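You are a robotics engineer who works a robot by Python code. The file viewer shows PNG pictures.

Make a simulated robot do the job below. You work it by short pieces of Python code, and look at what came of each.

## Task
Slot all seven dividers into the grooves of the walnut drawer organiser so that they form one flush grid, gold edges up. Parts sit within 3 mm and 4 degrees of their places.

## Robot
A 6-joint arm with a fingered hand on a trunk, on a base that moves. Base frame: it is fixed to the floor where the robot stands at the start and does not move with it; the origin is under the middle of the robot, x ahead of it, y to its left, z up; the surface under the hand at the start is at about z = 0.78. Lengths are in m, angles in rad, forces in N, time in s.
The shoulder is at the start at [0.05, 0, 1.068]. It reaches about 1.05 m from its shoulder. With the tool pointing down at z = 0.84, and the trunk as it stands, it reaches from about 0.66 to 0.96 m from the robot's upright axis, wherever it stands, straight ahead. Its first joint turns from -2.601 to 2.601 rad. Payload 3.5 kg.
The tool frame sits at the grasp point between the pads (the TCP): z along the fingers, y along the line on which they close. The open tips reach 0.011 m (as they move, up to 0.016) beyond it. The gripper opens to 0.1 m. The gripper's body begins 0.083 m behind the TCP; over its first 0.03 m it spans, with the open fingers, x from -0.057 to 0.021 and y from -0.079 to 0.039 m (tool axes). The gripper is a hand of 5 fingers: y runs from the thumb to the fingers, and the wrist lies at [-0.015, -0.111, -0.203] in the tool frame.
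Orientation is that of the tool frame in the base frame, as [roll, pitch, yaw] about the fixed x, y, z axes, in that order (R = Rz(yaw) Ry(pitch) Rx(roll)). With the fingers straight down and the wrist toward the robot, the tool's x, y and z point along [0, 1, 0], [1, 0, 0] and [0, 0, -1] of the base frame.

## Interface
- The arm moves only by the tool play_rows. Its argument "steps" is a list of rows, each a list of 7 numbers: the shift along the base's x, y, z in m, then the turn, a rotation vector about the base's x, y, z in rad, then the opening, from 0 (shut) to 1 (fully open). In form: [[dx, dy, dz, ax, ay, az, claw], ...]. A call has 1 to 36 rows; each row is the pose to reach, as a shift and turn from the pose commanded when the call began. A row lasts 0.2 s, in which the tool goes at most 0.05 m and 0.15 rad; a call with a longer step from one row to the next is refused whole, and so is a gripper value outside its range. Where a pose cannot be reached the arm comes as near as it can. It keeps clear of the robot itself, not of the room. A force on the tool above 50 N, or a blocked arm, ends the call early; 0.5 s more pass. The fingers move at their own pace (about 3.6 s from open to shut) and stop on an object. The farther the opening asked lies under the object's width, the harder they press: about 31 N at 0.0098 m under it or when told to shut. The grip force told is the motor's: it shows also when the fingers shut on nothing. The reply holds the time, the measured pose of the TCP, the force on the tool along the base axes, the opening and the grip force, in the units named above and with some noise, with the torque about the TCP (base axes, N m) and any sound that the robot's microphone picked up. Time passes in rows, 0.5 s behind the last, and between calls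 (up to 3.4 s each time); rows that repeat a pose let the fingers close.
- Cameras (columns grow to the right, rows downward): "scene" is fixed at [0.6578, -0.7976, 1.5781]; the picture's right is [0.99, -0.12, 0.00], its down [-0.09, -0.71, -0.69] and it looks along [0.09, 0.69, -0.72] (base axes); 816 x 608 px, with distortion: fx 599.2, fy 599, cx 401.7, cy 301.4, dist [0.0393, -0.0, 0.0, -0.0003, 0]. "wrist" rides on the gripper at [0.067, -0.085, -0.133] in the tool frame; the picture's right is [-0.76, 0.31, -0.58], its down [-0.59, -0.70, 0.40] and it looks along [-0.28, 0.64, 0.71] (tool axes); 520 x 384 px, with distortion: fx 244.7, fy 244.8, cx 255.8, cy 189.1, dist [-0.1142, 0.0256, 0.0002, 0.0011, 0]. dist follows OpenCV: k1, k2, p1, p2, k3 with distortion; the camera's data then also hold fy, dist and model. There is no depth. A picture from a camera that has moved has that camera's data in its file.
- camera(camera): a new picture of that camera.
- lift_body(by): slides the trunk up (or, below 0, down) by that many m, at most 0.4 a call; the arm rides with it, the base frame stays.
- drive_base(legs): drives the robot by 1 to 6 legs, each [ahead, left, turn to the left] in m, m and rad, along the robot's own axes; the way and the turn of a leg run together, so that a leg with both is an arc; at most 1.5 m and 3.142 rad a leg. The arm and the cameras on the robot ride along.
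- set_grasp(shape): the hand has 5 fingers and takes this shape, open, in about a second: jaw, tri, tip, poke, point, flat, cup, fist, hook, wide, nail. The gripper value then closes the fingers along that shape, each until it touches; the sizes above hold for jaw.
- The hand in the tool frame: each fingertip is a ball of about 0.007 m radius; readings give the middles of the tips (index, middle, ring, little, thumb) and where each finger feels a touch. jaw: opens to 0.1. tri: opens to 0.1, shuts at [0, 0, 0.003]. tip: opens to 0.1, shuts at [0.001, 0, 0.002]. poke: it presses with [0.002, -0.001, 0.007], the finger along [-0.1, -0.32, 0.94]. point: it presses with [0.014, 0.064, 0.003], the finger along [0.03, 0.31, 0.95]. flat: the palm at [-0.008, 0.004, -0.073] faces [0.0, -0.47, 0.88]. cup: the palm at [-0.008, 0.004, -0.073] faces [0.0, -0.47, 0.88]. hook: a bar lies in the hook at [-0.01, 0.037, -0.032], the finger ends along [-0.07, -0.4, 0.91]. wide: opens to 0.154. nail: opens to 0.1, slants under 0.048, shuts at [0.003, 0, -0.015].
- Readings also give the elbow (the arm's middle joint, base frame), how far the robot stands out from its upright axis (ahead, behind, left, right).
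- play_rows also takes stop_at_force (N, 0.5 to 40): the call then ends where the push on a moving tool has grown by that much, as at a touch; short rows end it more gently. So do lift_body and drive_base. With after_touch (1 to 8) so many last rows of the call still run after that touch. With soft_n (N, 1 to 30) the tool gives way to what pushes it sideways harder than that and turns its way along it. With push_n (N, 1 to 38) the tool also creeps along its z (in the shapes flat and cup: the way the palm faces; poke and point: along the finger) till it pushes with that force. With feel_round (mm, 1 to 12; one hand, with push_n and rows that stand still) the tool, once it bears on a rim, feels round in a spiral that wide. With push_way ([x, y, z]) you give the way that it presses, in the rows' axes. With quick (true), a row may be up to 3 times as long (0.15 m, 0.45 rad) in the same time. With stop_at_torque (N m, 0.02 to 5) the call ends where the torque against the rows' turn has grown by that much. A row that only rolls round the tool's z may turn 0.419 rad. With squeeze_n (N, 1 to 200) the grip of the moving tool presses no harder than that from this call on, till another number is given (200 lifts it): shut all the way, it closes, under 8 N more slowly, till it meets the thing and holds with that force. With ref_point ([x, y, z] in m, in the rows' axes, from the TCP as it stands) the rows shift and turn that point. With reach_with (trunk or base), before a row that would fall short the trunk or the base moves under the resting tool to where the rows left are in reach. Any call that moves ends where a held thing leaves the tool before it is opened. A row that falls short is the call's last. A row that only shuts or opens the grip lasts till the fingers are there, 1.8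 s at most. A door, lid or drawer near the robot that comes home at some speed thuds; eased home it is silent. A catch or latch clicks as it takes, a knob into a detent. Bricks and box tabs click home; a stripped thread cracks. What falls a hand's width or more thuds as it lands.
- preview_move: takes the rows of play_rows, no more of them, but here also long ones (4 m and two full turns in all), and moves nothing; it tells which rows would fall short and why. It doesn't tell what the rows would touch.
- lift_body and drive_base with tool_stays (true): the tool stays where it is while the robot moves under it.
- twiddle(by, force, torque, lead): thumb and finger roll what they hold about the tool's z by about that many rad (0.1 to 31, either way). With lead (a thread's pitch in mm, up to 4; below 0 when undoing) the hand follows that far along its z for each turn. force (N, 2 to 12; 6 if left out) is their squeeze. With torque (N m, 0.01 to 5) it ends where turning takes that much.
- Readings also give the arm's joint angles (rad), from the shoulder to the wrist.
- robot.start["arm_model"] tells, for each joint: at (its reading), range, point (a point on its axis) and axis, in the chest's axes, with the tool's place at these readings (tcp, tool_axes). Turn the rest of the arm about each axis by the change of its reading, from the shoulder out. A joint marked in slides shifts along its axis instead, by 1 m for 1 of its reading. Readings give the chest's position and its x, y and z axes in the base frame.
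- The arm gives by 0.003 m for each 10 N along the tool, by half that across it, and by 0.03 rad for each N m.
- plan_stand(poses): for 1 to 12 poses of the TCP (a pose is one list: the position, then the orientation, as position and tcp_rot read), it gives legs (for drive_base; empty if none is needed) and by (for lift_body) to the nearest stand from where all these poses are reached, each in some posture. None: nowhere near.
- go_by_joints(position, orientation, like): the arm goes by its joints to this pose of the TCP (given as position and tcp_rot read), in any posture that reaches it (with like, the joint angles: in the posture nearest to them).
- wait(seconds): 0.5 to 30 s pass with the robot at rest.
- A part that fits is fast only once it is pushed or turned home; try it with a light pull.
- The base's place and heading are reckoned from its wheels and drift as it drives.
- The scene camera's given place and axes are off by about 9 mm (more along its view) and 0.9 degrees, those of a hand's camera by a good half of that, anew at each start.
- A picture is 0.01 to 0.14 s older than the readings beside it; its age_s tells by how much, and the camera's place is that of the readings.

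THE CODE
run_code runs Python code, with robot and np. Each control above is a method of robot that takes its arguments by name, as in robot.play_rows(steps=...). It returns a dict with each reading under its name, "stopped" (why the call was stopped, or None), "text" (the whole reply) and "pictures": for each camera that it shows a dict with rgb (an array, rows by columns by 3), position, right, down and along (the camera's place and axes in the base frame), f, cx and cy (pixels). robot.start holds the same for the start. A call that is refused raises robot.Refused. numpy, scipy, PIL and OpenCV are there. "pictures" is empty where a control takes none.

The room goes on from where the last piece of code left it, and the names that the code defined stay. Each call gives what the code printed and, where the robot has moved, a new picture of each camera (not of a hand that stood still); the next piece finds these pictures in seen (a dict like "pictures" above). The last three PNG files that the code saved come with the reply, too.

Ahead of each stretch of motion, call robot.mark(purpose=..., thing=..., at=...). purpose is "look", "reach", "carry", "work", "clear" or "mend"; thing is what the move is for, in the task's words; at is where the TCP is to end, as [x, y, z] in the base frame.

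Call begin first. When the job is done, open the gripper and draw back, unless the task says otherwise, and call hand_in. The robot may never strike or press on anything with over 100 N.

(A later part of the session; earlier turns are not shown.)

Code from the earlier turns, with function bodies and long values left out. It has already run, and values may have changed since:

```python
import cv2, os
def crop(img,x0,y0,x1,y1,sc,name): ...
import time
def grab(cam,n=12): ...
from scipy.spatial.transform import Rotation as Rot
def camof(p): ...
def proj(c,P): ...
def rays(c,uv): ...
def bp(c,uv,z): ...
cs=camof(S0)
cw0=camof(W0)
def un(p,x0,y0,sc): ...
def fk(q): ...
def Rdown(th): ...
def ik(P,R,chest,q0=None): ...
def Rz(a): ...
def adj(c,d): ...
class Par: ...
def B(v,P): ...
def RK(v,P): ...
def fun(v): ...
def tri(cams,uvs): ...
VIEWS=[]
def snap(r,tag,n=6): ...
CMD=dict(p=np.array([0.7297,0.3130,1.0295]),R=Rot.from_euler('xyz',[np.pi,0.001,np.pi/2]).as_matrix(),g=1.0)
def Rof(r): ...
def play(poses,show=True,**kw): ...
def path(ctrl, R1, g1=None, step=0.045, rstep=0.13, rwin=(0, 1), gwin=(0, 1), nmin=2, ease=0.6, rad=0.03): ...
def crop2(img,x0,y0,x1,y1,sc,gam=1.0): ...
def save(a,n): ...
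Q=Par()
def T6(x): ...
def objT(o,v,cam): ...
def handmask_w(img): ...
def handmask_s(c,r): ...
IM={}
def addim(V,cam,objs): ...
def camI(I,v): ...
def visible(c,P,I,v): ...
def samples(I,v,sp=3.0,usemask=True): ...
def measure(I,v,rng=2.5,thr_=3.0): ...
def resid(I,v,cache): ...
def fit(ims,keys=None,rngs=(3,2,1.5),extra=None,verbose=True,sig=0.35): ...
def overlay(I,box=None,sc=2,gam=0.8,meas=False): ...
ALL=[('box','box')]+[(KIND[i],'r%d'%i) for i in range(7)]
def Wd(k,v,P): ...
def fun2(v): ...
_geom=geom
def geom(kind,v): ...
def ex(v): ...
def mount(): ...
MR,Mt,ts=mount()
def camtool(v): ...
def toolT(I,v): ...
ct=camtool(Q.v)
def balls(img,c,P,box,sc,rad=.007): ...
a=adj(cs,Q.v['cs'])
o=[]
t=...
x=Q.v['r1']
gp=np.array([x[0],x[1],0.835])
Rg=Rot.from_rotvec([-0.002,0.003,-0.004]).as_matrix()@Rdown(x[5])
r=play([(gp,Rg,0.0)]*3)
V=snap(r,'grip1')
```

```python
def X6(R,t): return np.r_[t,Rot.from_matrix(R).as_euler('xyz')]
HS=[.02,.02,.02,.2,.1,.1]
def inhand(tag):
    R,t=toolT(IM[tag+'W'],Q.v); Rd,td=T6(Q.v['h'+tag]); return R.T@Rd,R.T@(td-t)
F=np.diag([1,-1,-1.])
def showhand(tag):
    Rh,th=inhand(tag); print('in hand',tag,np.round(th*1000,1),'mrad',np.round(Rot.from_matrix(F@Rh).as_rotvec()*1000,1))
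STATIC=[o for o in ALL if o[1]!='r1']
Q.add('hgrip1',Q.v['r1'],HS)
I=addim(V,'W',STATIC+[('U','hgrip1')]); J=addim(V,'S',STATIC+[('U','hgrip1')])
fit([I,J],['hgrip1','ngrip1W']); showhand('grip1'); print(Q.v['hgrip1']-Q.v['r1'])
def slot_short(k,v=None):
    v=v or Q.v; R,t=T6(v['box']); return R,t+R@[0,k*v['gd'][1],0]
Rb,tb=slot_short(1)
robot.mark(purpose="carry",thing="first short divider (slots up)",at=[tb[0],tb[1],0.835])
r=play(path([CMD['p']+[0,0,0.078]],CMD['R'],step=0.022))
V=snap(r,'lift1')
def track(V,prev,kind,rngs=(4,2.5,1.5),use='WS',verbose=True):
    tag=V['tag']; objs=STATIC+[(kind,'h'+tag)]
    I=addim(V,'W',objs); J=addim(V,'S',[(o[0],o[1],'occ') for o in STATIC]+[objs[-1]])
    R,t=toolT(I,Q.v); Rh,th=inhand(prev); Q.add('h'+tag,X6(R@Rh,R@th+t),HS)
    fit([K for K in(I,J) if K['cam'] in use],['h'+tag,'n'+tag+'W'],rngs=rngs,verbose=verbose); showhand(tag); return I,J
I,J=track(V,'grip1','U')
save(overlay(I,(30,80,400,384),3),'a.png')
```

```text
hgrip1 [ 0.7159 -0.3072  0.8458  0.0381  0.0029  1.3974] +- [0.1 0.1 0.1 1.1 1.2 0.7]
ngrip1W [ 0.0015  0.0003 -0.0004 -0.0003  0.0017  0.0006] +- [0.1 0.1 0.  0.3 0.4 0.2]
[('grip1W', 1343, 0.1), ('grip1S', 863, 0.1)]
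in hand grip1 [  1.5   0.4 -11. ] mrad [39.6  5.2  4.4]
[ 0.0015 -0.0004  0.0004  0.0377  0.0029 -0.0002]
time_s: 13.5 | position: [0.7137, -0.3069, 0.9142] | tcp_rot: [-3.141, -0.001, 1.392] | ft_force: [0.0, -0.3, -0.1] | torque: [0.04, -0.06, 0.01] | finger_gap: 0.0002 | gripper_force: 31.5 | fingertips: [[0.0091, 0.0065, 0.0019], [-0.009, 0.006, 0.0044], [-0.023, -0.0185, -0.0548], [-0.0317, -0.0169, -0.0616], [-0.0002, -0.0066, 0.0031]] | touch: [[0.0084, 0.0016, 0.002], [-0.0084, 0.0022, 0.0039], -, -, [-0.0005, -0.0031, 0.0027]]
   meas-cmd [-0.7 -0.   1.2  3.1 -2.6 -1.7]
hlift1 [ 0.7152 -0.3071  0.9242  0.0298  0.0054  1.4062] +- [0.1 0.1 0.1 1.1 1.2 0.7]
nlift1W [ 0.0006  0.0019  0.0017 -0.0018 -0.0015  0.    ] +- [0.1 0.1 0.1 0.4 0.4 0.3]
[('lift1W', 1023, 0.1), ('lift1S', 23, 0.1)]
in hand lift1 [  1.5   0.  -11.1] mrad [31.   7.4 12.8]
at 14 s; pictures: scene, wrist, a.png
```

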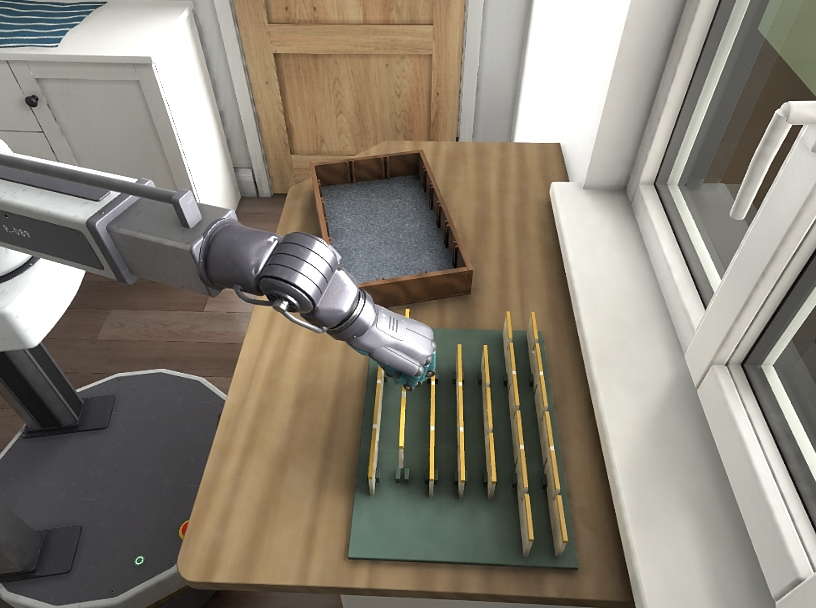

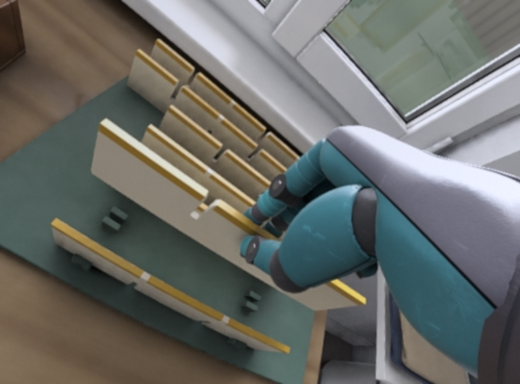

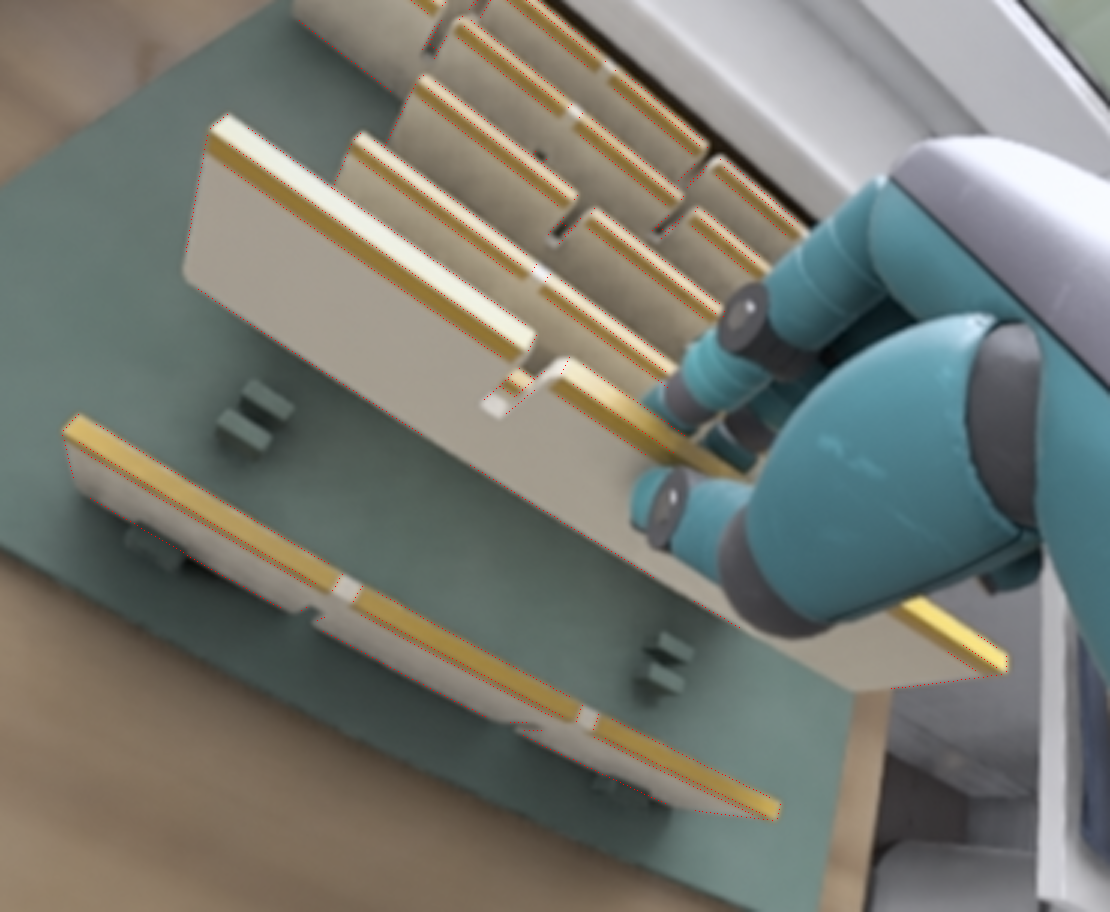

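```python
def tool_for(tag,Rd,td):
    Rh,th=inhand(tag); R=Rd@Rh.T; return R,td-R@th
R1,p1=tool_for('lift1',Rb,tb+[0,0,0.056+0.008])
r=play(path([p1+[0,0,0.015],p1],R1,rwin=(0,0.9)))
V=snap(r,'hov1')
for k in Q.s:
    if k[0]=='n' and k!='nstartW': Q.s[k][:3]=0.001
I,J=track(V,'lift1','U',rngs=(6,4,2.5,1.5),use='W')
def rel(tag,Rd,td):
    R,t=T6(Q.v['h'+tag]); l=Q.v['dd'][1 if IM[tag+'W']['objs'][-1][0]=='L' else 0]; H=Q.v['dd'][3]
    P=(np.array([[l,0,-H],[-l,0,-H],[l,0,0],[-l,0,0]])@R.T+t-td)@Rd
    print('rel',tag,'bottom+',np.round(P[0]*1000,1),'bottom-',np.round(P[1]*1000,1),'top+',np.round(P[2]*1000,1),'top-',np.round(P[3]*1000,1),'mrad',np.round(Rot.from_matrix(Rd.T@R).as_rotvec()*1000,1))
rel('hov1',Rb,tb)
save(overlay(I,None,2),'a.png'); save(overlay(J,(300,120,480,320),5),'b.png')
```

```text
time_s: 17.8 | position: [0.7248, 0.2012, 0.8981] | tcp_rot: [3.112, -0.004, 0.071] | ft_force: [0.0, 0.2, -0.2] | torque: [0.03, 0.03, 0.0] | finger_gap: 0.0002 | gripper_force: 31.1 | fingertips: [[0.0091, 0.0065, 0.0019], [-0.009, 0.006, 0.0044], [-0.0222, -0.0192, -0.0549], [-0.0324, -0.0173, -0.0634], [-0.0002, -0.0066, 0.0031]] | touch: [[0.0086, 0.0021, 0.0018], [-0.0086, 0.0019, 0.004], -, -, [-0.001, -0.0028, 0.0032]]
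   meas-cmd [ 1.2 -0.7  0.2  1.2  3.7  4.2]
hhov1 [ 0.7281  0.2005  0.9086 -0.0044 -0.0094  0.0877] +- [0.1 0.1 0.1 1.1 1.4 0.8]
nhov1W [-0.0002 -0.0016 -0.001   0.     -0.0013  0.0017] +- [0.2 0.1 0.1 0.2 0.6 0.4]
[('hov1W', 793, 0.12)]
in hand hov1 [  1.6  -0.1 -11.2] mrad [26.6 -4.3 17.2]
rel hov1 bottom+ [117.   -1.3   8.3] bottom- [-110.1   -3.2    6.2] top+ [116.5  -1.1  64.7] top- [-110.6   -2.9   62.5] mrad [-4.4 -9.4  8.2]
at 18 s; pictures: scene, wrist, a.png, b.png
```

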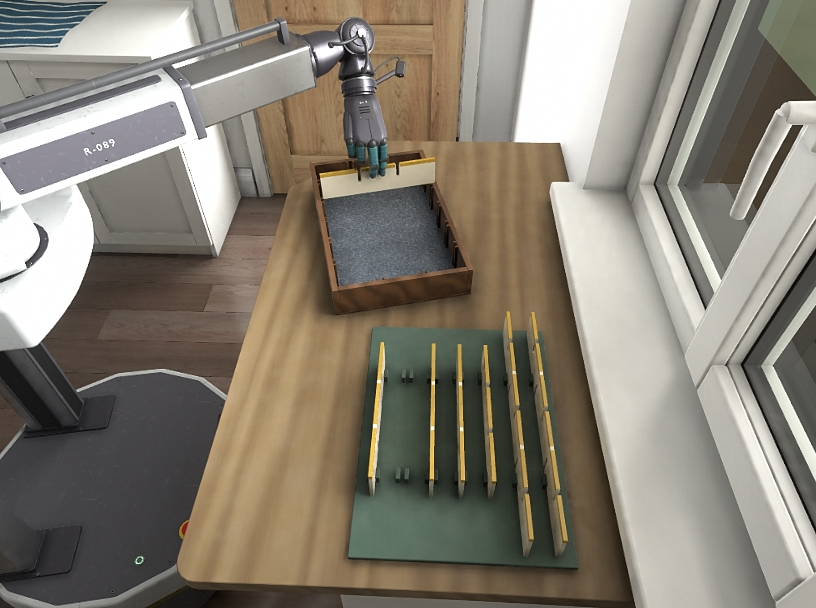

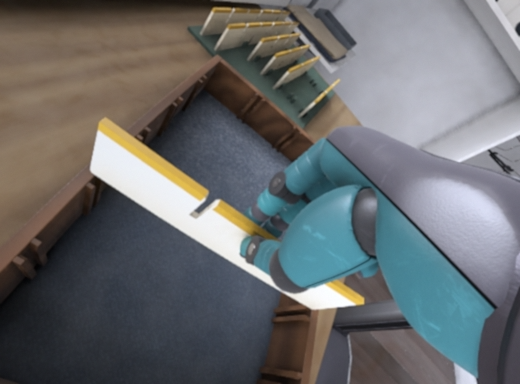

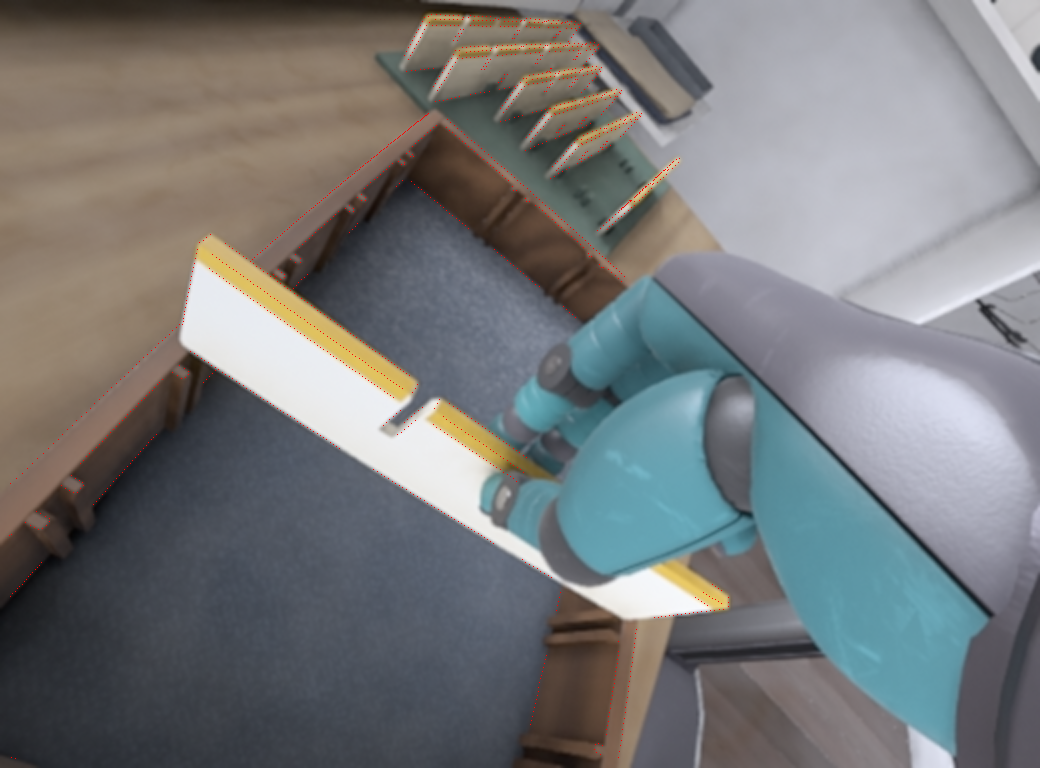

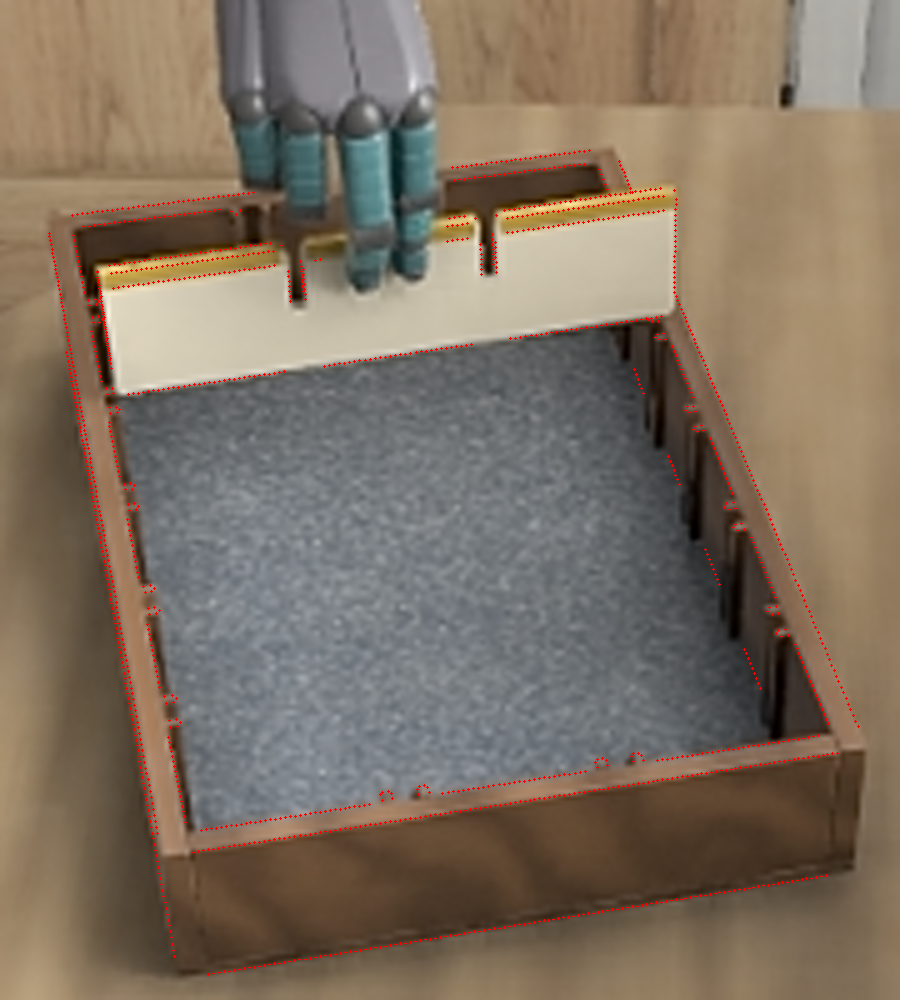

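```python
t=time.time(); fit(list(IM.values()),extra=ex,rngs=(1.5,)); print(time.time()-t)
Rb,tb=slot_short(1); rel('hov1',Rb,tb)
for k in('grip1','lift1','hov1'): showhand(k)
save(np.hstack([overlay(I,(60,110,160,225),7,.7),overlay(I,(270,265,370,380),7,.7)]),'a.png')
```

```text
cs [ 0.0001  0.0015  0.0163 -0.0054 -0.0078  0.0097] +- [1.5 2.5 2.9 0.4 1.1 1.1]
cw [ 0.0008 -0.0003  0.0006 -0.0001  0.0012  0.0043] +- [2.  1.5 2.5 1.2 1.  1.3]
bd [0.1141 0.1861 0.0098 0.0614 0.0556] +- [0.2 0.3 0.  0.2 0.1]
gd [0.038  0.0621 0.0046 0.0035 0.0051] +- [0.1 0.1 0.1 0.1 0.1]
dd [0.1133 0.1852 0.0027 0.0562 0.0067 0.0029] +- [0.2 0.3 0.  0.1 0.  0. ]
box [ 0.7293  0.1412  0.8453 -0.      0.      0.0804] +- [0.7 0.7 3.4 0.1 0.1 1.5]
r0 [ 0.6748 -0.2983  0.8459  0.0018 -0.0001  1.3986] +- [0.9 0.9 3.4 0.7 0.3 1.6]
r1 [ 0.7142 -0.3052  0.846   0.0013 -0.      1.3986] +- [0.9 0.9 3.4 1.2 0.3 1.6]
r2 [ 0.7537 -0.312   0.8459 -0.0018  0.      1.3984] +- [0.9 0.9 3.4 1.4 0.3 1.6]
r3 [ 0.7931 -0.3187  0.846  -0.0039 -0.0001  1.3992] +- [0.9 0.9 3.4 1.8 0.3 1.6]
r4 [ 0.8325 -0.3255  0.8459 -0.0062  0.      1.3992] +- [0.9 0.9 3.4 1.5 0.3 1.6]
r5 [ 0.8719 -0.3323  0.8459 -0.0058 -0.      1.3992] +- [0.9 0.9 3.4 1.3 0.3 1.5]
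r6 [ 0.9113 -0.3391  0.8459 -0.0069 -0.      1.3991] +- [0.9 0.9 3.4 1.3 0.3 1.5]
ch [0.0012] +- [0.1]
nstartW [-0.0003 -0.0002  0.0001  0.001  -0.0002  0.0004] +- [0.7 0.8 0.7 1.2 1.1 0.9]
ndrivenW [-0.0002  0.0003  0.0001 -0.001   0.0006 -0.0007] +- [0.6 0.7 0.7 1.2 1.1 0.9]
nway1W [-0.0005 -0.0003 -0.0002  0.0003  0.0005 -0.0012] +- [0.5 0.5 0.4 1.  0.9 0.8]
nover2W [-0.0008 -0.0003  0.0004  0.0005 -0.0005  0.0006] +- [0.5 0.5 0.5 0.9 0.9 0.8]
rz [0.0001] +- [0.1]
hgrip1 [ 0.7157 -0.3056  0.8464  0.0389  0.0027  1.3987] +- [0.9 0.9 3.4 1.4 1.2 1.7]
ngrip1W [ 0.0009 -0.0002 -0.0006  0.0003  0.0015  0.0002] +- [0.5 0.5 0.5 0.9 0.9 0.8]
nlift1W [-0.0002  0.0015  0.0017 -0.0012 -0.0013 -0.0003] +- [0.5 0.5 0.5 0.9 0.9 0.8]
hlift1 [ 0.715  -0.3055  0.9245  0.0301  0.0051  1.4076] +- [0.9 0.9 3.4 1.4 1.3 1.7]
nhov1W [ 0.0005 -0.0004 -0.0007  0.0007 -0.0006  0.0016] +- [0.6 0.6 0.6 0.9 1.  0.9]
hhov1 [ 0.7273  0.2014  0.9089 -0.0044 -0.0105  0.0893] +- [0.7 0.7 3.4 1.3 1.  1.6]
[('startS', 968, 0.11), ('startW', 406, 0.18), ('drivenW', 361, 0.14), ('way1W', 660, 0.11), ('over2W', 1282, 0.06), ('grip1W', 1343, 0.06), ('grip1S', 863, 0.11), ('lift1W', 1024, 0.07), ('lift1S', 23, 0.08), ('hov1W', 792, 0.13), ('hov1S', 64, 0.1)]
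9.473174571990967
rel hov1 bottom+ [116.8  -1.2   8.6] bottom- [-109.9   -3.2    6.2] top+ [116.2  -0.9  64.7] top- [-110.5   -2.9   62.4] mrad [ -4.4 -10.5   8.9]
in hand grip1 [  2.2  -0.2 -11.5] mrad [40.6  5.1  5. ]
in hand lift1 [  2.2  -0.6 -11.7] mrad [31.8  6.9 13.5]
in hand hov1 [  2.2  -0.7 -11.8] mrad [27.5 -5.8 18.7]
at 18 s; pictures: a.png
```

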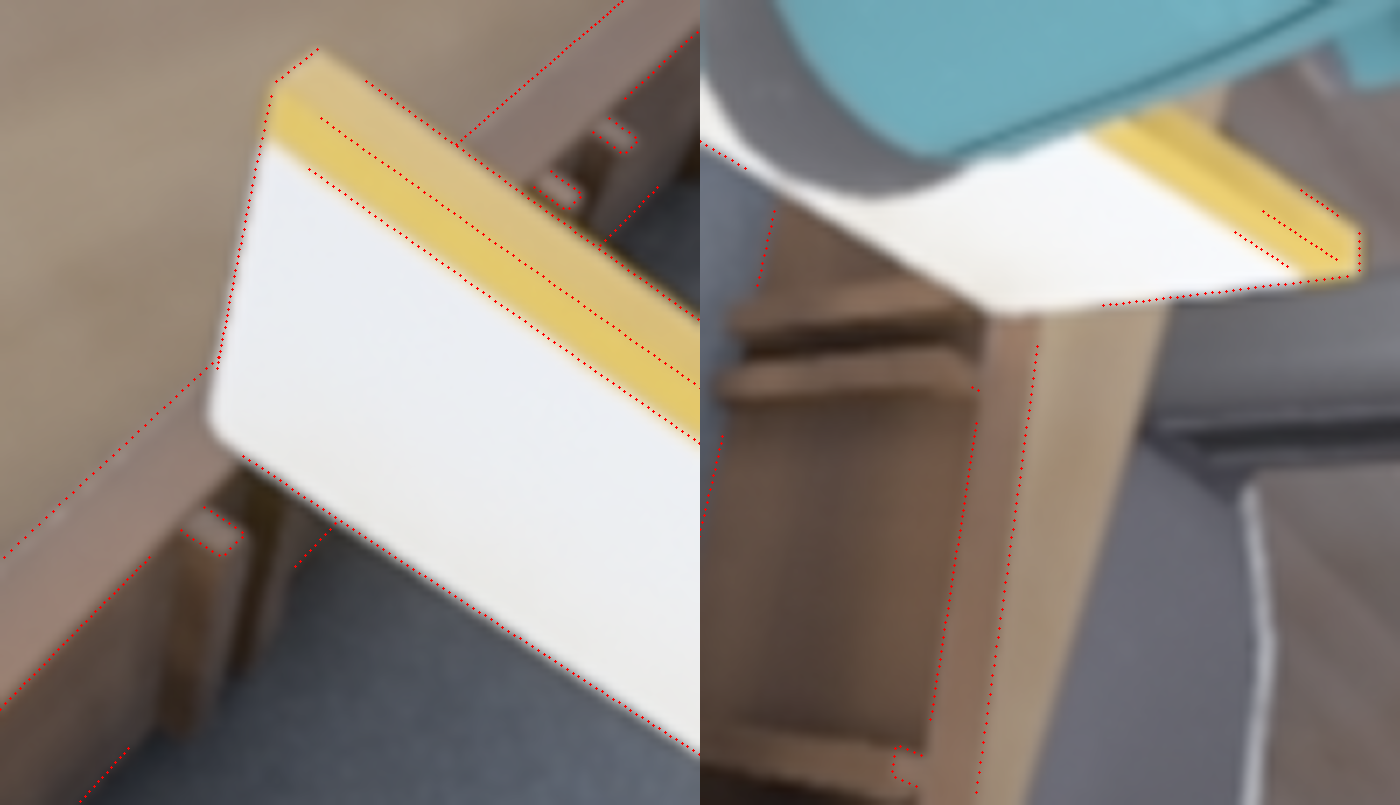

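```python
def corr(tag,Rd,td,h,gain=1.0):
    # commanded pose that puts the held divider in its groove with its top h over the seat
    R,t=T6(Q.v['h'+tag]); Rt,tt=toolT(IM[tag+'W'],Q.v); R1,p1=tool_for(tag,Rd,td+[0,0,h])
    dR=Rot.from_rotvec(Rot.from_matrix(R1@Rt.T).as_rotvec()*gain).as_matrix(); dp=(p1-tt)*[gain,gain,1]
    return dR@CMD['R'],CMD['p']+dp
R1,p1=corr('hov1',Rb,tb,0.056+0.0025)
r=play(path([p1],R1,nmin=2)); V=snap(r,'hov1b')
I,J=track(V,'hov1','U',verbose=False); rel('hov1b',Rb,tb)
```

```text
time_s: 18.5 | position: [0.7221, 0.2031, 0.8937] | tcp_rot: [3.111, 0.0, 0.056] | ft_force: [0.1, -0.5, -0.2] | torque: [0.03, 0.0, 0.01] | finger_gap: 0.0002 | gripper_force: 31.5 | fingertips: [[0.0091, 0.0065, 0.0019], [-0.009, 0.006, 0.0044], [-0.0222, -0.0192, -0.0549], [-0.0324, -0.0173, -0.0634], [-0.0002, -0.0066, 0.0031]] | touch: [[0.0086, 0.002, 0.002], [-0.0091, 0.0021, 0.004], -, -, [0.0003, -0.0037, 0.0028]]
   meas-cmd [ 1.6 -0.5  0.9 -3.6 -3.3 -2. ]
[('hov1bW', 805, 0.11), ('hov1bS', 62, 0.1)]
in hand hov1b [  2.2  -0.7 -11.7] mrad [27.8 -5.3 18.4]
rel hov1b bottom+ [113.2  -1.3   3.4] bottom- [-113.5   -0.2    2.2] top+ [112.9  -1.1  59.6] top- [-113.8   -0.    58.4] mrad [-3.5 -5.3 -5. ]
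at 19 s; pictures: scene, wrist
```

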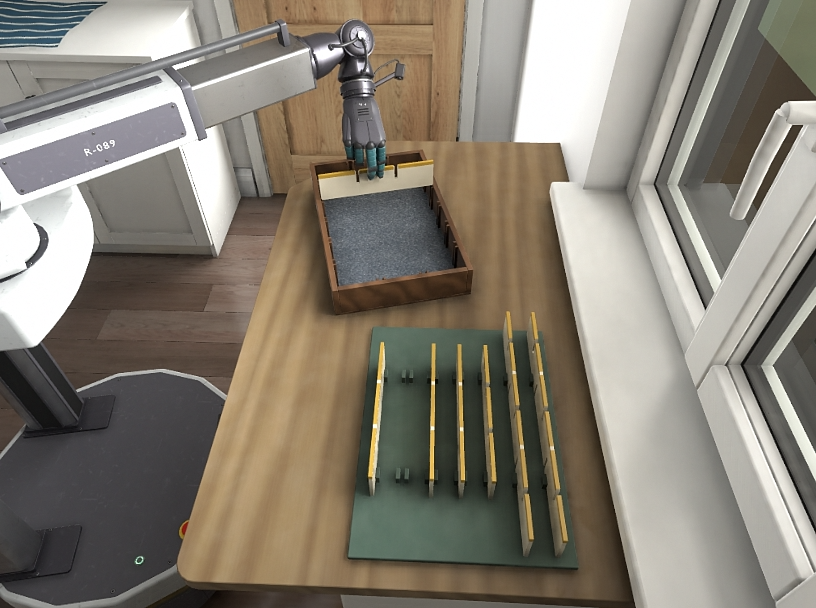

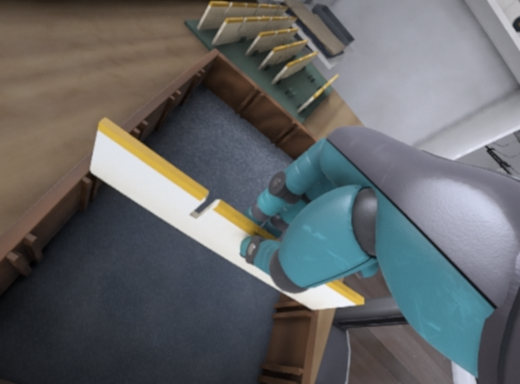

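```python
R1,p1=corr('hov1b',Rb,tb,0.0575,gain=0.7)
def down(R,p,dzs,**kw): return play([(p+[0,0,-d],R,CMD['g']) for d in dzs],**kw)
r=down(R1,p1,[0,.003,.006,.010,.014,.018,.022],stop_at_force=5); V=snap(r,'in1')
I,J=track(V,'hov1b','U',verbose=False); rel('in1',Rb,tb)
```

```text
time_s: 20.3 | position: [0.7201, 0.2037, 0.8696] | tcp_rot: [3.111, 0.003, 0.056] | ft_force: [0.0, -1.0, -0.9] | torque: [-0.02, 0.03, 0.04] | finger_gap: 0.0002 | gripper_force: 31.0 | fingertips: [[0.0091, 0.0065, 0.0019], [-0.0082, 0.0064, 0.0051], [-0.0222, -0.0192, -0.0549], [-0.0324, -0.0173, -0.0634], [0.0002, -0.0078, 0.0028]] | touch: [[0.0088, 0.0021, 0.0016], [-0.0082, 0.0017, 0.0041], -, -, [-0.0003, -0.003, 0.0033]]
   meas-cmd [-0.6 -0.4  0.3 -5.9 -4.1 -5.4]
[('in1W', 793, 0.18), ('in1S', 62, 0.1)]
in hand in1 [  2.6  -0.9 -11.7] mrad [20.4 -1.3 19. ]
rel in1 bottom+ [113.1  -0.2 -21.6] bottom- [-113.6    0.7  -21.8] top+ [113.    0.3  34.6] top- [-113.6    1.2   34.4] mrad [-10.3  -0.8  -4. ]
at 20 s; pictures: scene, wrist
```

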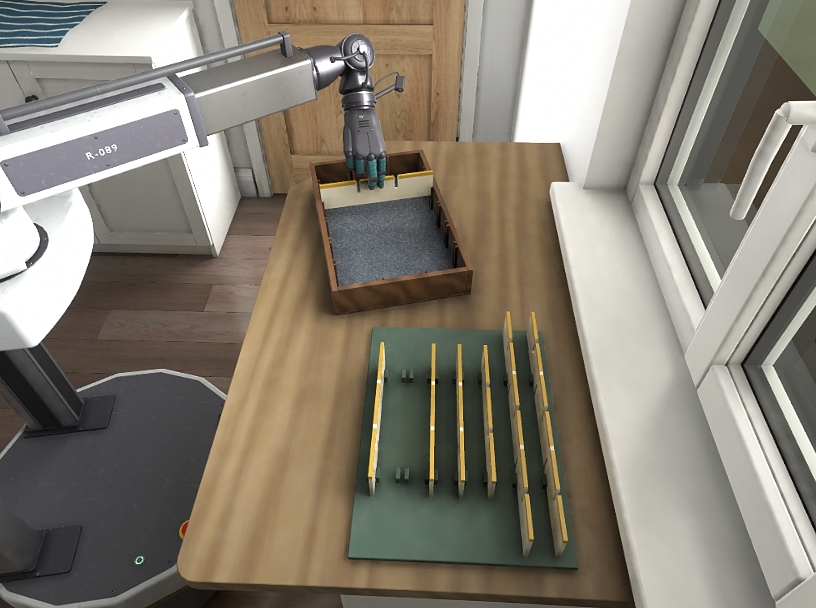

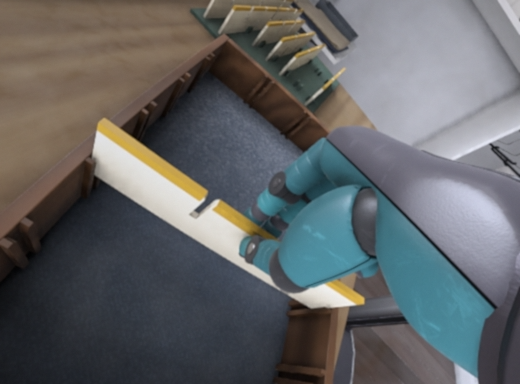

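```python
R1,p1=corr('in1',Rb,tb,0.0,gain=0.5)
r=down(R1,p1,[-.030,-.025,-.020,-.015,-.010,-.006,-.003,-.001,0.0005,0.0005,0.0005],stop_at_force=7); V=snap(r,'seat1')
I,J=track(V,'in1','U',verbose=False); rel('seat1',Rb,tb)
save(overlay(I,None,2),'a.png')
```

```text
time_s: 22.7 | position: [0.7218, 0.2021, 0.8349] | tcp_rot: [3.121, 0.01, 0.065] | ft_force: [-0.6, 1.9, -0.1] | mean force: [-1.04, 0.73, 0.53] | torque: [0.04, -0.03, 0.03] | finger_gap: 0.0002 | gripper_force: 30.6 | fingertips: [[0.0091, 0.0065, 0.0019], [-0.0082, 0.0064, 0.0051], [-0.0222, -0.0192, -0.0549], [-0.0324, -0.0173, -0.0634], [0.0002, -0.0078, 0.0028]] | touch: [[0.0091, 0.0016, 0.0026], [-0.0088, 0.0014, 0.0039], -, -, [0.0006, -0.0028, 0.003]]
   meas-cmd [ 0.9 -1.6  0.6 -1.4  2.6  1.5]
[('seat1W', 775, 0.18), ('seat1S', 55, 0.14)]
in hand seat1 [  2.4  -1.  -11.8] mrad [ 20.6 -11.5  14.1]
rel seat1 bottom+ [113.2  -0.2 -55.3] bottom- [-113.5   -0.5  -56.3] top+ [112.9  -0.2   0.9] top- [-113.7   -0.5   -0.1] mrad [-0.8 -4.5  1.3]
at 23 s; pictures: scene, wrist, a.png
```

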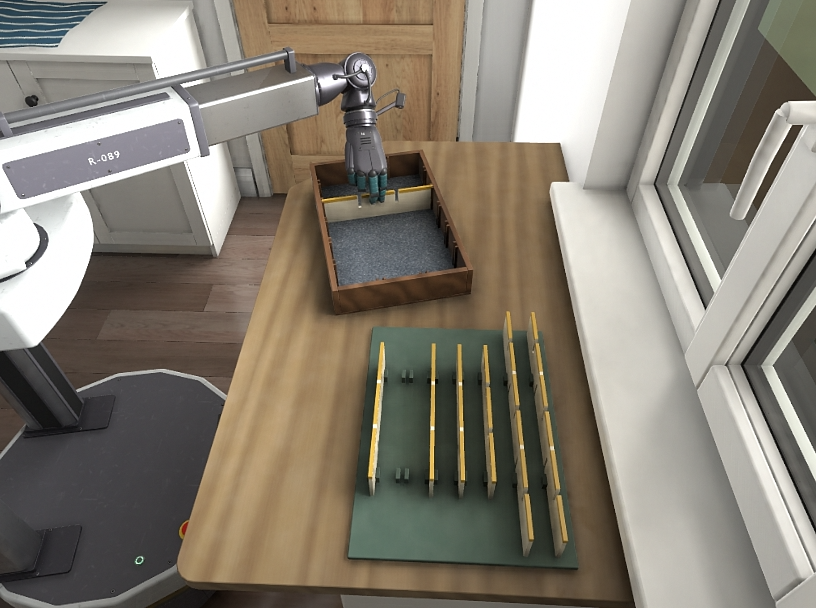

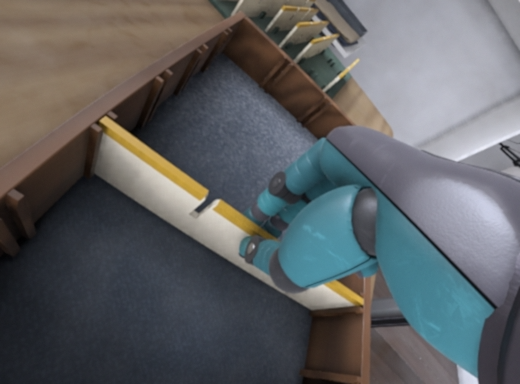

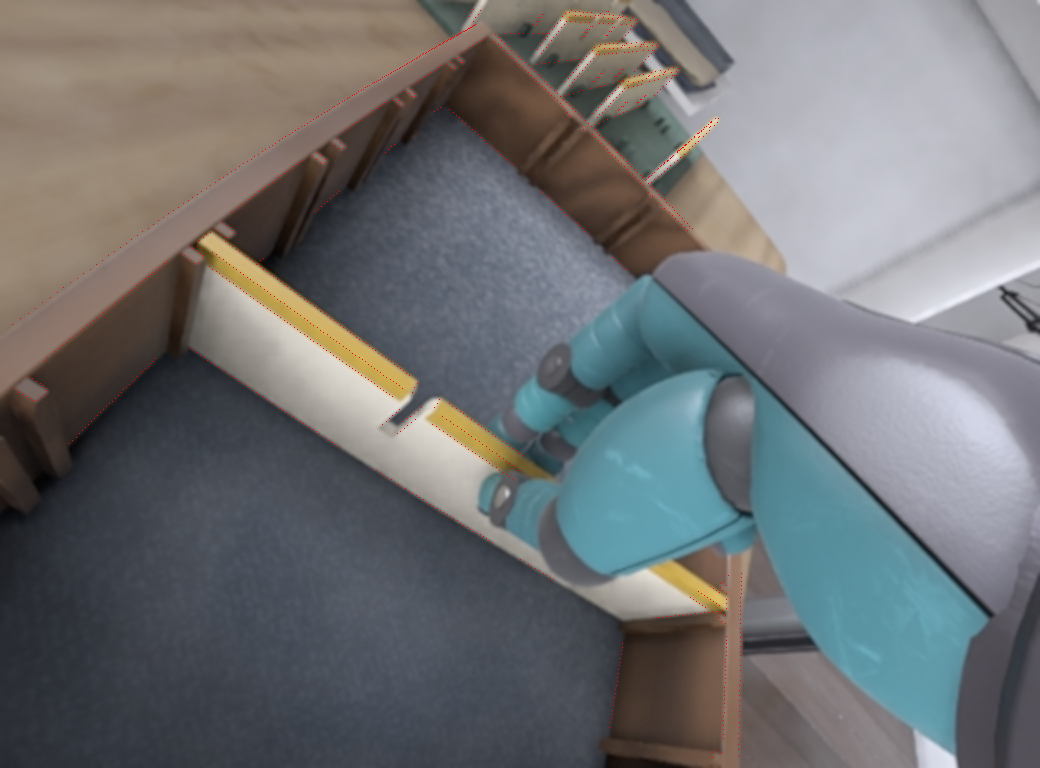

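```python
r=down(CMD['R'],CMD['p'],[.0008,.0015],stop_at_force=6)
robot.mark(purpose="clear",thing="first short divider (slots up)",at=list(CMD['p']+[0,0,0.04]))
r=play([(CMD['p'],CMD['R'],0.22)])
x=Q.v['r4']; RG=Rot.from_rotvec([-0.002,0.003,0.0]).as_matrix()@Rdown(x[5]); gp=np.array([x[0],x[1]+0.0005,0.835])
robot.mark(purpose="reach",thing="second short divider (slots up)",at=list(gp))
r=play(path([CMD['p']+[0,0,0.065],gp+[0,0,0.075],gp+[0,0,0.035]],RG,rwin=(0.05,0.92)))
V=snap(r,'over5')
Q.add('p1',Q.v['hseat1'],HS); STATIC.append(('U','p1'))
def locate(V,keys=(),verbose=False):
    I=addim(V,'W',list(STATIC)); J=addim(V,'S',list(STATIC)); fit([I],['n'+I['name']]+list(keys),rngs=(3,2,1.5),verbose=verbose); return I,J
I,J=locate(V)
def tool_rel(I,key):
    R,t=toolT(I,Q.v); Rd,td=T6(Q.v[key]); print('tool in',key,np.round(Rd.T@(t-td)*1000,1),np.round(Rot.from_matrix(Rd.T@R@F).as_rotvec()*1000,1))
tool_rel(I,'r4')
save(overlay(J,(300,140,480,320),5),'a.png')
```

```text
time_s: 23.5 | position: [0.7223, 0.2023, 0.8345] | tcp_rot: [3.122, 0.008, 0.068] | ft_force: [2.5, 0.6, 5.6] | torque: [0.0, -0.03, 0.09] | finger_gap: 0.0017 | gripper_force: 31.4 | fingertips: [[0.0068, 0.0059, 0.0016], [-0.0094, 0.0058, 0.003], [-0.0222, -0.0192, -0.0549], [-0.0324, -0.0173, -0.0634], [0.0002, -0.0078, 0.0028]] | touch: [[0.0067, 0.0021, 0.0019], [-0.0098, 0.0026, 0.0032], -, -, [0.0005, -0.0032, 0.0033]]
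   meas-cmd [ 1.4 -1.4  1.7 -0.3  0.7  4.5]
time_s: 25.6 | position: [0.7216, 0.2012, 0.8345] | tcp_rot: [3.119, 0.009, 0.066] | ft_force: [-0.2, 0.9, -0.1] | mean force: [0.05, 0.3, 0.22] | torque: [0.01, 0.0, -0.03] | finger_gap: 0.0242 | gripper_force: 0.0 | fingertips: [[0.0086, 0.0213, 0.0038], [-0.009, 0.0188, 0.0041], [-0.0235, -0.0167, -0.0416], [-0.0331, -0.0152, -0.0499], [-0.0006, -0.0191, 0.0024]]
   meas-cmd [ 0.7 -2.5  1.7 -3.4  1.5  2.6]
time_s: 30.8 | position: [0.8316, -0.3256, 0.8712] | tcp_rot: [-3.141, 0.005, 1.402] | ft_force: [0.3, 0.2, 0.4] | torque: [0.03, -0.01, 0.0] | finger_gap: 0.0231 | gripper_force: 0.0 | fingertips: [[0.0082, 0.0182, 0.0039], [-0.009, 0.0188, 0.0041], [-0.0233, -0.0162, -0.0405], [-0.0334, -0.0163, -0.0496], [-0.0006, -0.0191, 0.0024]]
   meas-cmd [-0.9 -0.6  1.2 -2.8 -1.6  2.8]
[('over5W', 1159, 0.1)]
tool in r4 [-0.  -1.2 23.6] [5.  3.9 2.9]
at 31 s; pictures: scene, wrist, a.png
```

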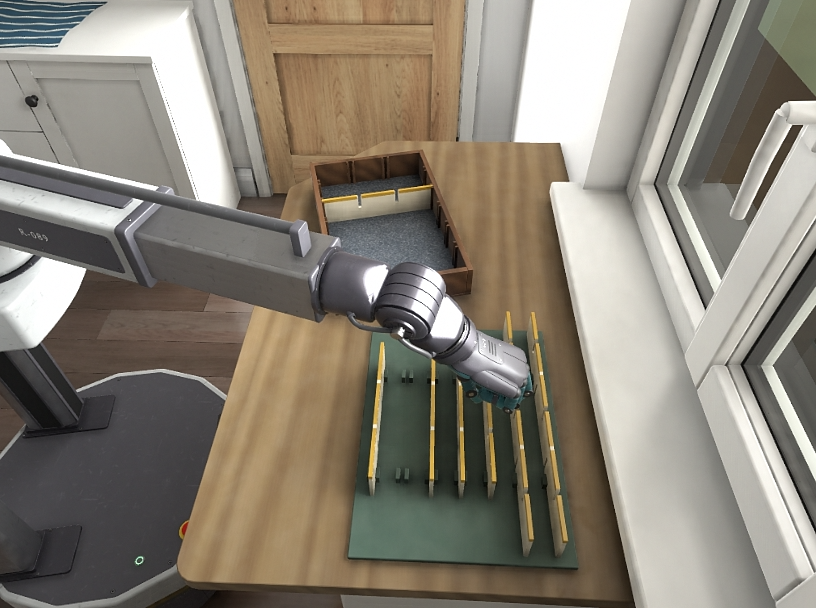

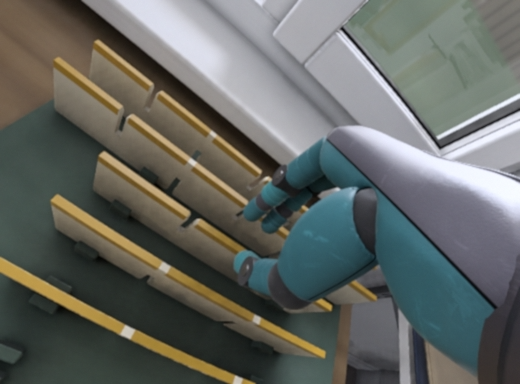

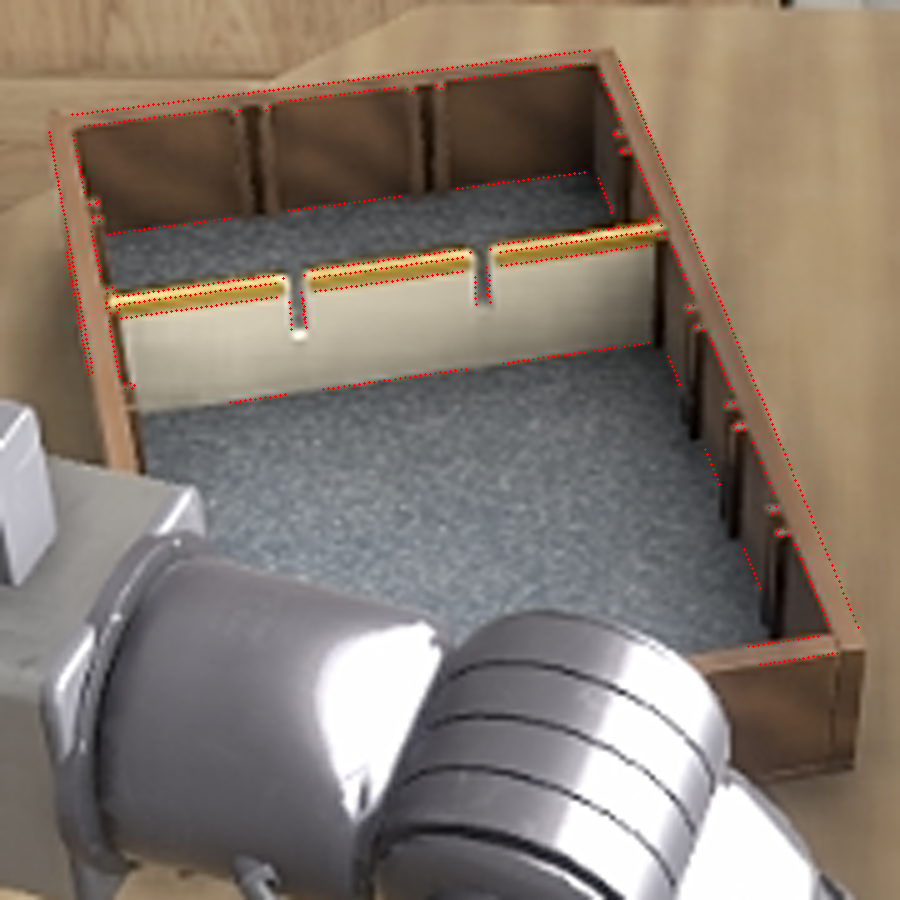

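```python
def grasp(I,key,kind,tag,off=0.0,depth=0.0115):
    global STATIC
    R,t=toolT(I,Q.v); Rd,td=T6(Q.v[key]); p=CMD['p']+(td+Rd@[off,0,-depth]-t)
    r=play(path([p],CMD['R'],step=0.015)+[(p,CMD['R'],CMD['g']),(p,CMD['R'],0.0)])
    V=snap(r,tag); STATIC=[o for o in STATIC if o[1]!=key]
    Q.add('h'+tag,Q.v[key],HS); I=addim(V,'W',STATIC+[(kind,'h'+tag)])
    fit([I],['h'+tag,'n'+tag+'W'],rngs=(3,2,1.5),verbose=False); showhand(tag); return r
def predict(tag,Rd,td,h,dyaw=0.011,droll=-0.008):
    Rh,th=inhand(tag); Rh=Rh@Rot.from_rotvec([droll,0,dyaw]).as_matrix(); R=Rd@Rh.T; return R,td+[0,0,h]-R@th
r=grasp(I,'r4','U','grip2')
assert r['gripper_force']>20 and sum(t is not None and t!='-' for t in r['touch'])>=3, r['touch']
Rb,tb=slot_short(-1); R1,p1=predict('grip2',Rb,tb,0.056+0.007)
robot.mark(purpose="carry",thing="second short divider (slots up)",at=[tb[0],tb[1],0.834])
p0=CMD['p'].copy()
r=play(path([p0+[0,0,0.05]],CMD['R'],step=0.03,ease=0.3,nmin=3)[:0]+path([p0+[0,0,0.10],p1+[0,0,0.025],p1],R1,rwin=(0.2,0.92)))
V=snap(r,'hov2'); I,J=track(V,'grip2','U',rngs=(6,4,2.5,1.5),verbose=False); rel('hov2',Rb,tb)
save(overlay(I,None,2),'a.png')
```

```text
time_s: 34.4 | position: [0.8309, -0.3255, 0.8371] | tcp_rot: [-3.141, 0.005, 1.402] | ft_force: [0.3, 0.6, 0.0] | mean force: [0.01, -0.05, 0.04] | torque: [0.02, 0.02, 0.01] | finger_gap: 0.0 | gripper_force: 30.5 | fingertips: [[0.0076, 0.0059, 0.0017], [-0.0078, 0.0063, 0.002], [-0.0227, -0.0174, -0.0475], [-0.0307, -0.016, -0.0556], [0.0007, -0.0087, 0.0017]] | touch: [[0.0083, 0.0014, 0.0015], [-0.0078, 0.0015, 0.003], -, -, [0.0, -0.0032, 0.002]]
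   meas-cmd [-0.6 -0.7  2.2 -2.8 -1.6  2.8]
[('grip2W', 1284, 0.1)]
in hand grip2 [ -0.6  -1.8 -11.1] mrad [-33.2  -1.4  -1.8]
time_s: 40.1 | position: [0.7346, 0.077, 0.8971] | tcp_rot: [-3.104, -0.001, 0.068] | ft_force: [0.0, -0.4, -0.3] | torque: [-0.02, 0.0, 0.02] | finger_gap: 0.0 | gripper_force: 31.4 | fingertips: [[0.0092, 0.0046, 0.0021], [-0.0092, 0.0046, 0.0033], [-0.0229, -0.0202, -0.0556], [-0.0328, -0.0167, -0.0632], [-0.0011, -0.0081, 0.0019]] | touch: [[0.0076, 0.0006, 0.0018], [-0.0098, 0.002, 0.0021], -, -, [-0.0007, -0.0037, 0.0025]]
   meas-cmd [-0.4 -1.1 -0.  -3.4 -2.7 -3.3]
[('hov2W', 781, 0.18), ('hov2S', 69, 0.14)]
in hand hov2 [ -1.5  -2.3 -10.7] mrad [-11.   -6.1  12.4]
rel hov2 bottom+ [112.9  -0.7   6.1] bottom- [-113.8   -0.9    4.3] top+ [112.4  -2.2  62.3] top- [-114.2   -2.5   60.4] mrad [27.4 -8.2  1.3]
at 40 s; pictures: scene, wrist, a.png
```

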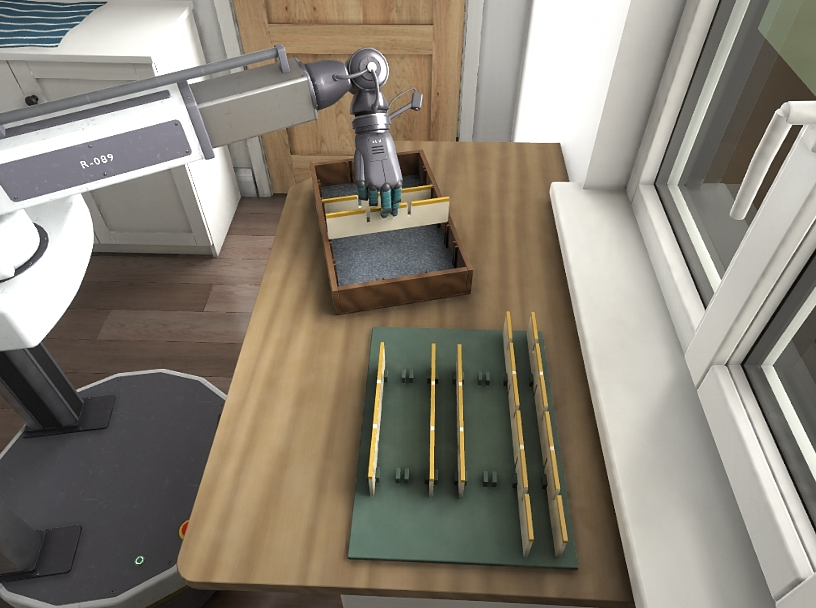

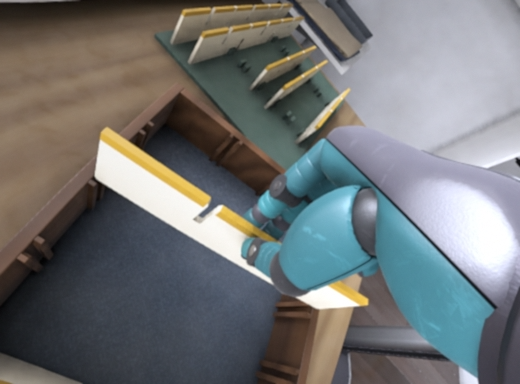

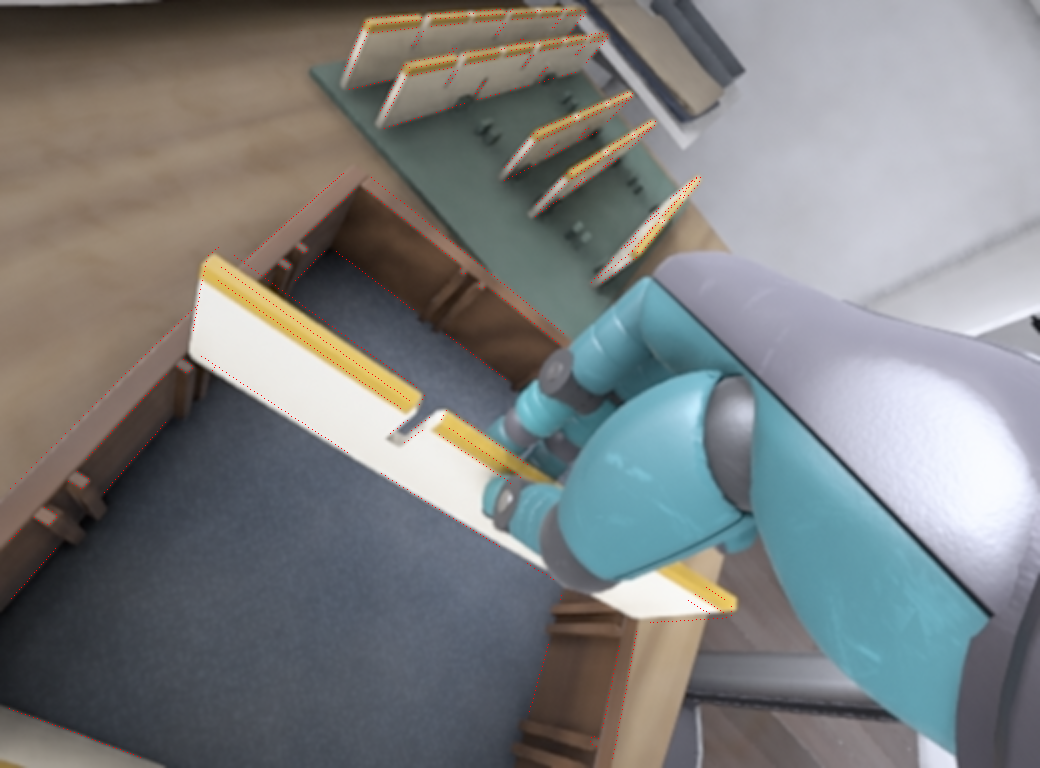

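```python
def score(ims,key):
    s_=0
    for K in ims:
        measure(K,Q.v,1.5); oi=[o[1] for o in K['objs']].index(key); k=K['m']['A'][:,0]==oi; r_=resid(K,Q.v,{})[k]
        s_+=(np.exp(-r_**2/(2*.4**2))*K['m']['w'][k]).sum()
    return s_
import io,contextlib
def refine(ims,tag):
    key='h'+tag; x0=Q.v[key].copy(); best=(score(ims,key),x0); out=[round(best[0],1)]
    sub=[]
    for K in ims:
        K2=dict(K); K2['objs']=[(o[0],o[1],'occ') for o in K['objs'] if o[1]=='box' or o[1][0]=='p']+[K['objs'][-1]]; sub.append(K2)
    R,t=T6(x0); piv=t+R@[0.08,0,-0.02]
    for rv in([0,.02,0],[0,-.02,0],[0,0,.02],[0,0,-.02],[0,.015,.015],[0,-.015,-.015]):
        dR=Rot.from_rotvec(R@rv).as_matrix(); Q.v[key]=X6(dR@R,piv+dR@(t-piv))
        with contextlib.redirect_stdout(io.StringIO()): fit(sub,[key],rngs=(3,2,1.5),verbose=False)
        sc_=score(ims,key); out.append(round(sc_,1))
        if sc_>best[0]+1: best=(sc_,Q.v[key].copy())
    Q.v[key]=best[1]; print('scores',out); fit(ims,[key,'n'+tag+'W'],rngs=(1.5,),verbose=False); showhand(tag)
refine([I,J],'hov2'); rel('hov2',Rb,tb)
save(np.hstack([overlay(I,(60,110,160,225),7,.7),overlay(I,(275,265,375,380),7,.7)]),'a.png'); save(overlay(J,(310,170,470,260),7),'b.png')
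```

```text
scores [np.float64(120.9), np.float64(304.2), np.float64(304.3), np.float64(304.3), np.float64(304.6), np.float64(304.1), np.float64(304.4)]
[('hov2W', 917, 0.1), ('hov2S', 67, 0.1)]
in hand hov2 [ -1.2  -1.8 -10.9] mrad [-8.8 13.9 31.6]
rel hov2 bottom+ [112.    1.3   4.1] bottom- [-114.6   -3.5    6.6] top+ [112.7  -0.4  60.3] top- [-113.9   -5.2   62.8] mrad [29.8 11.3 20.8]
at 40 s; pictures: a.png, b.png
```

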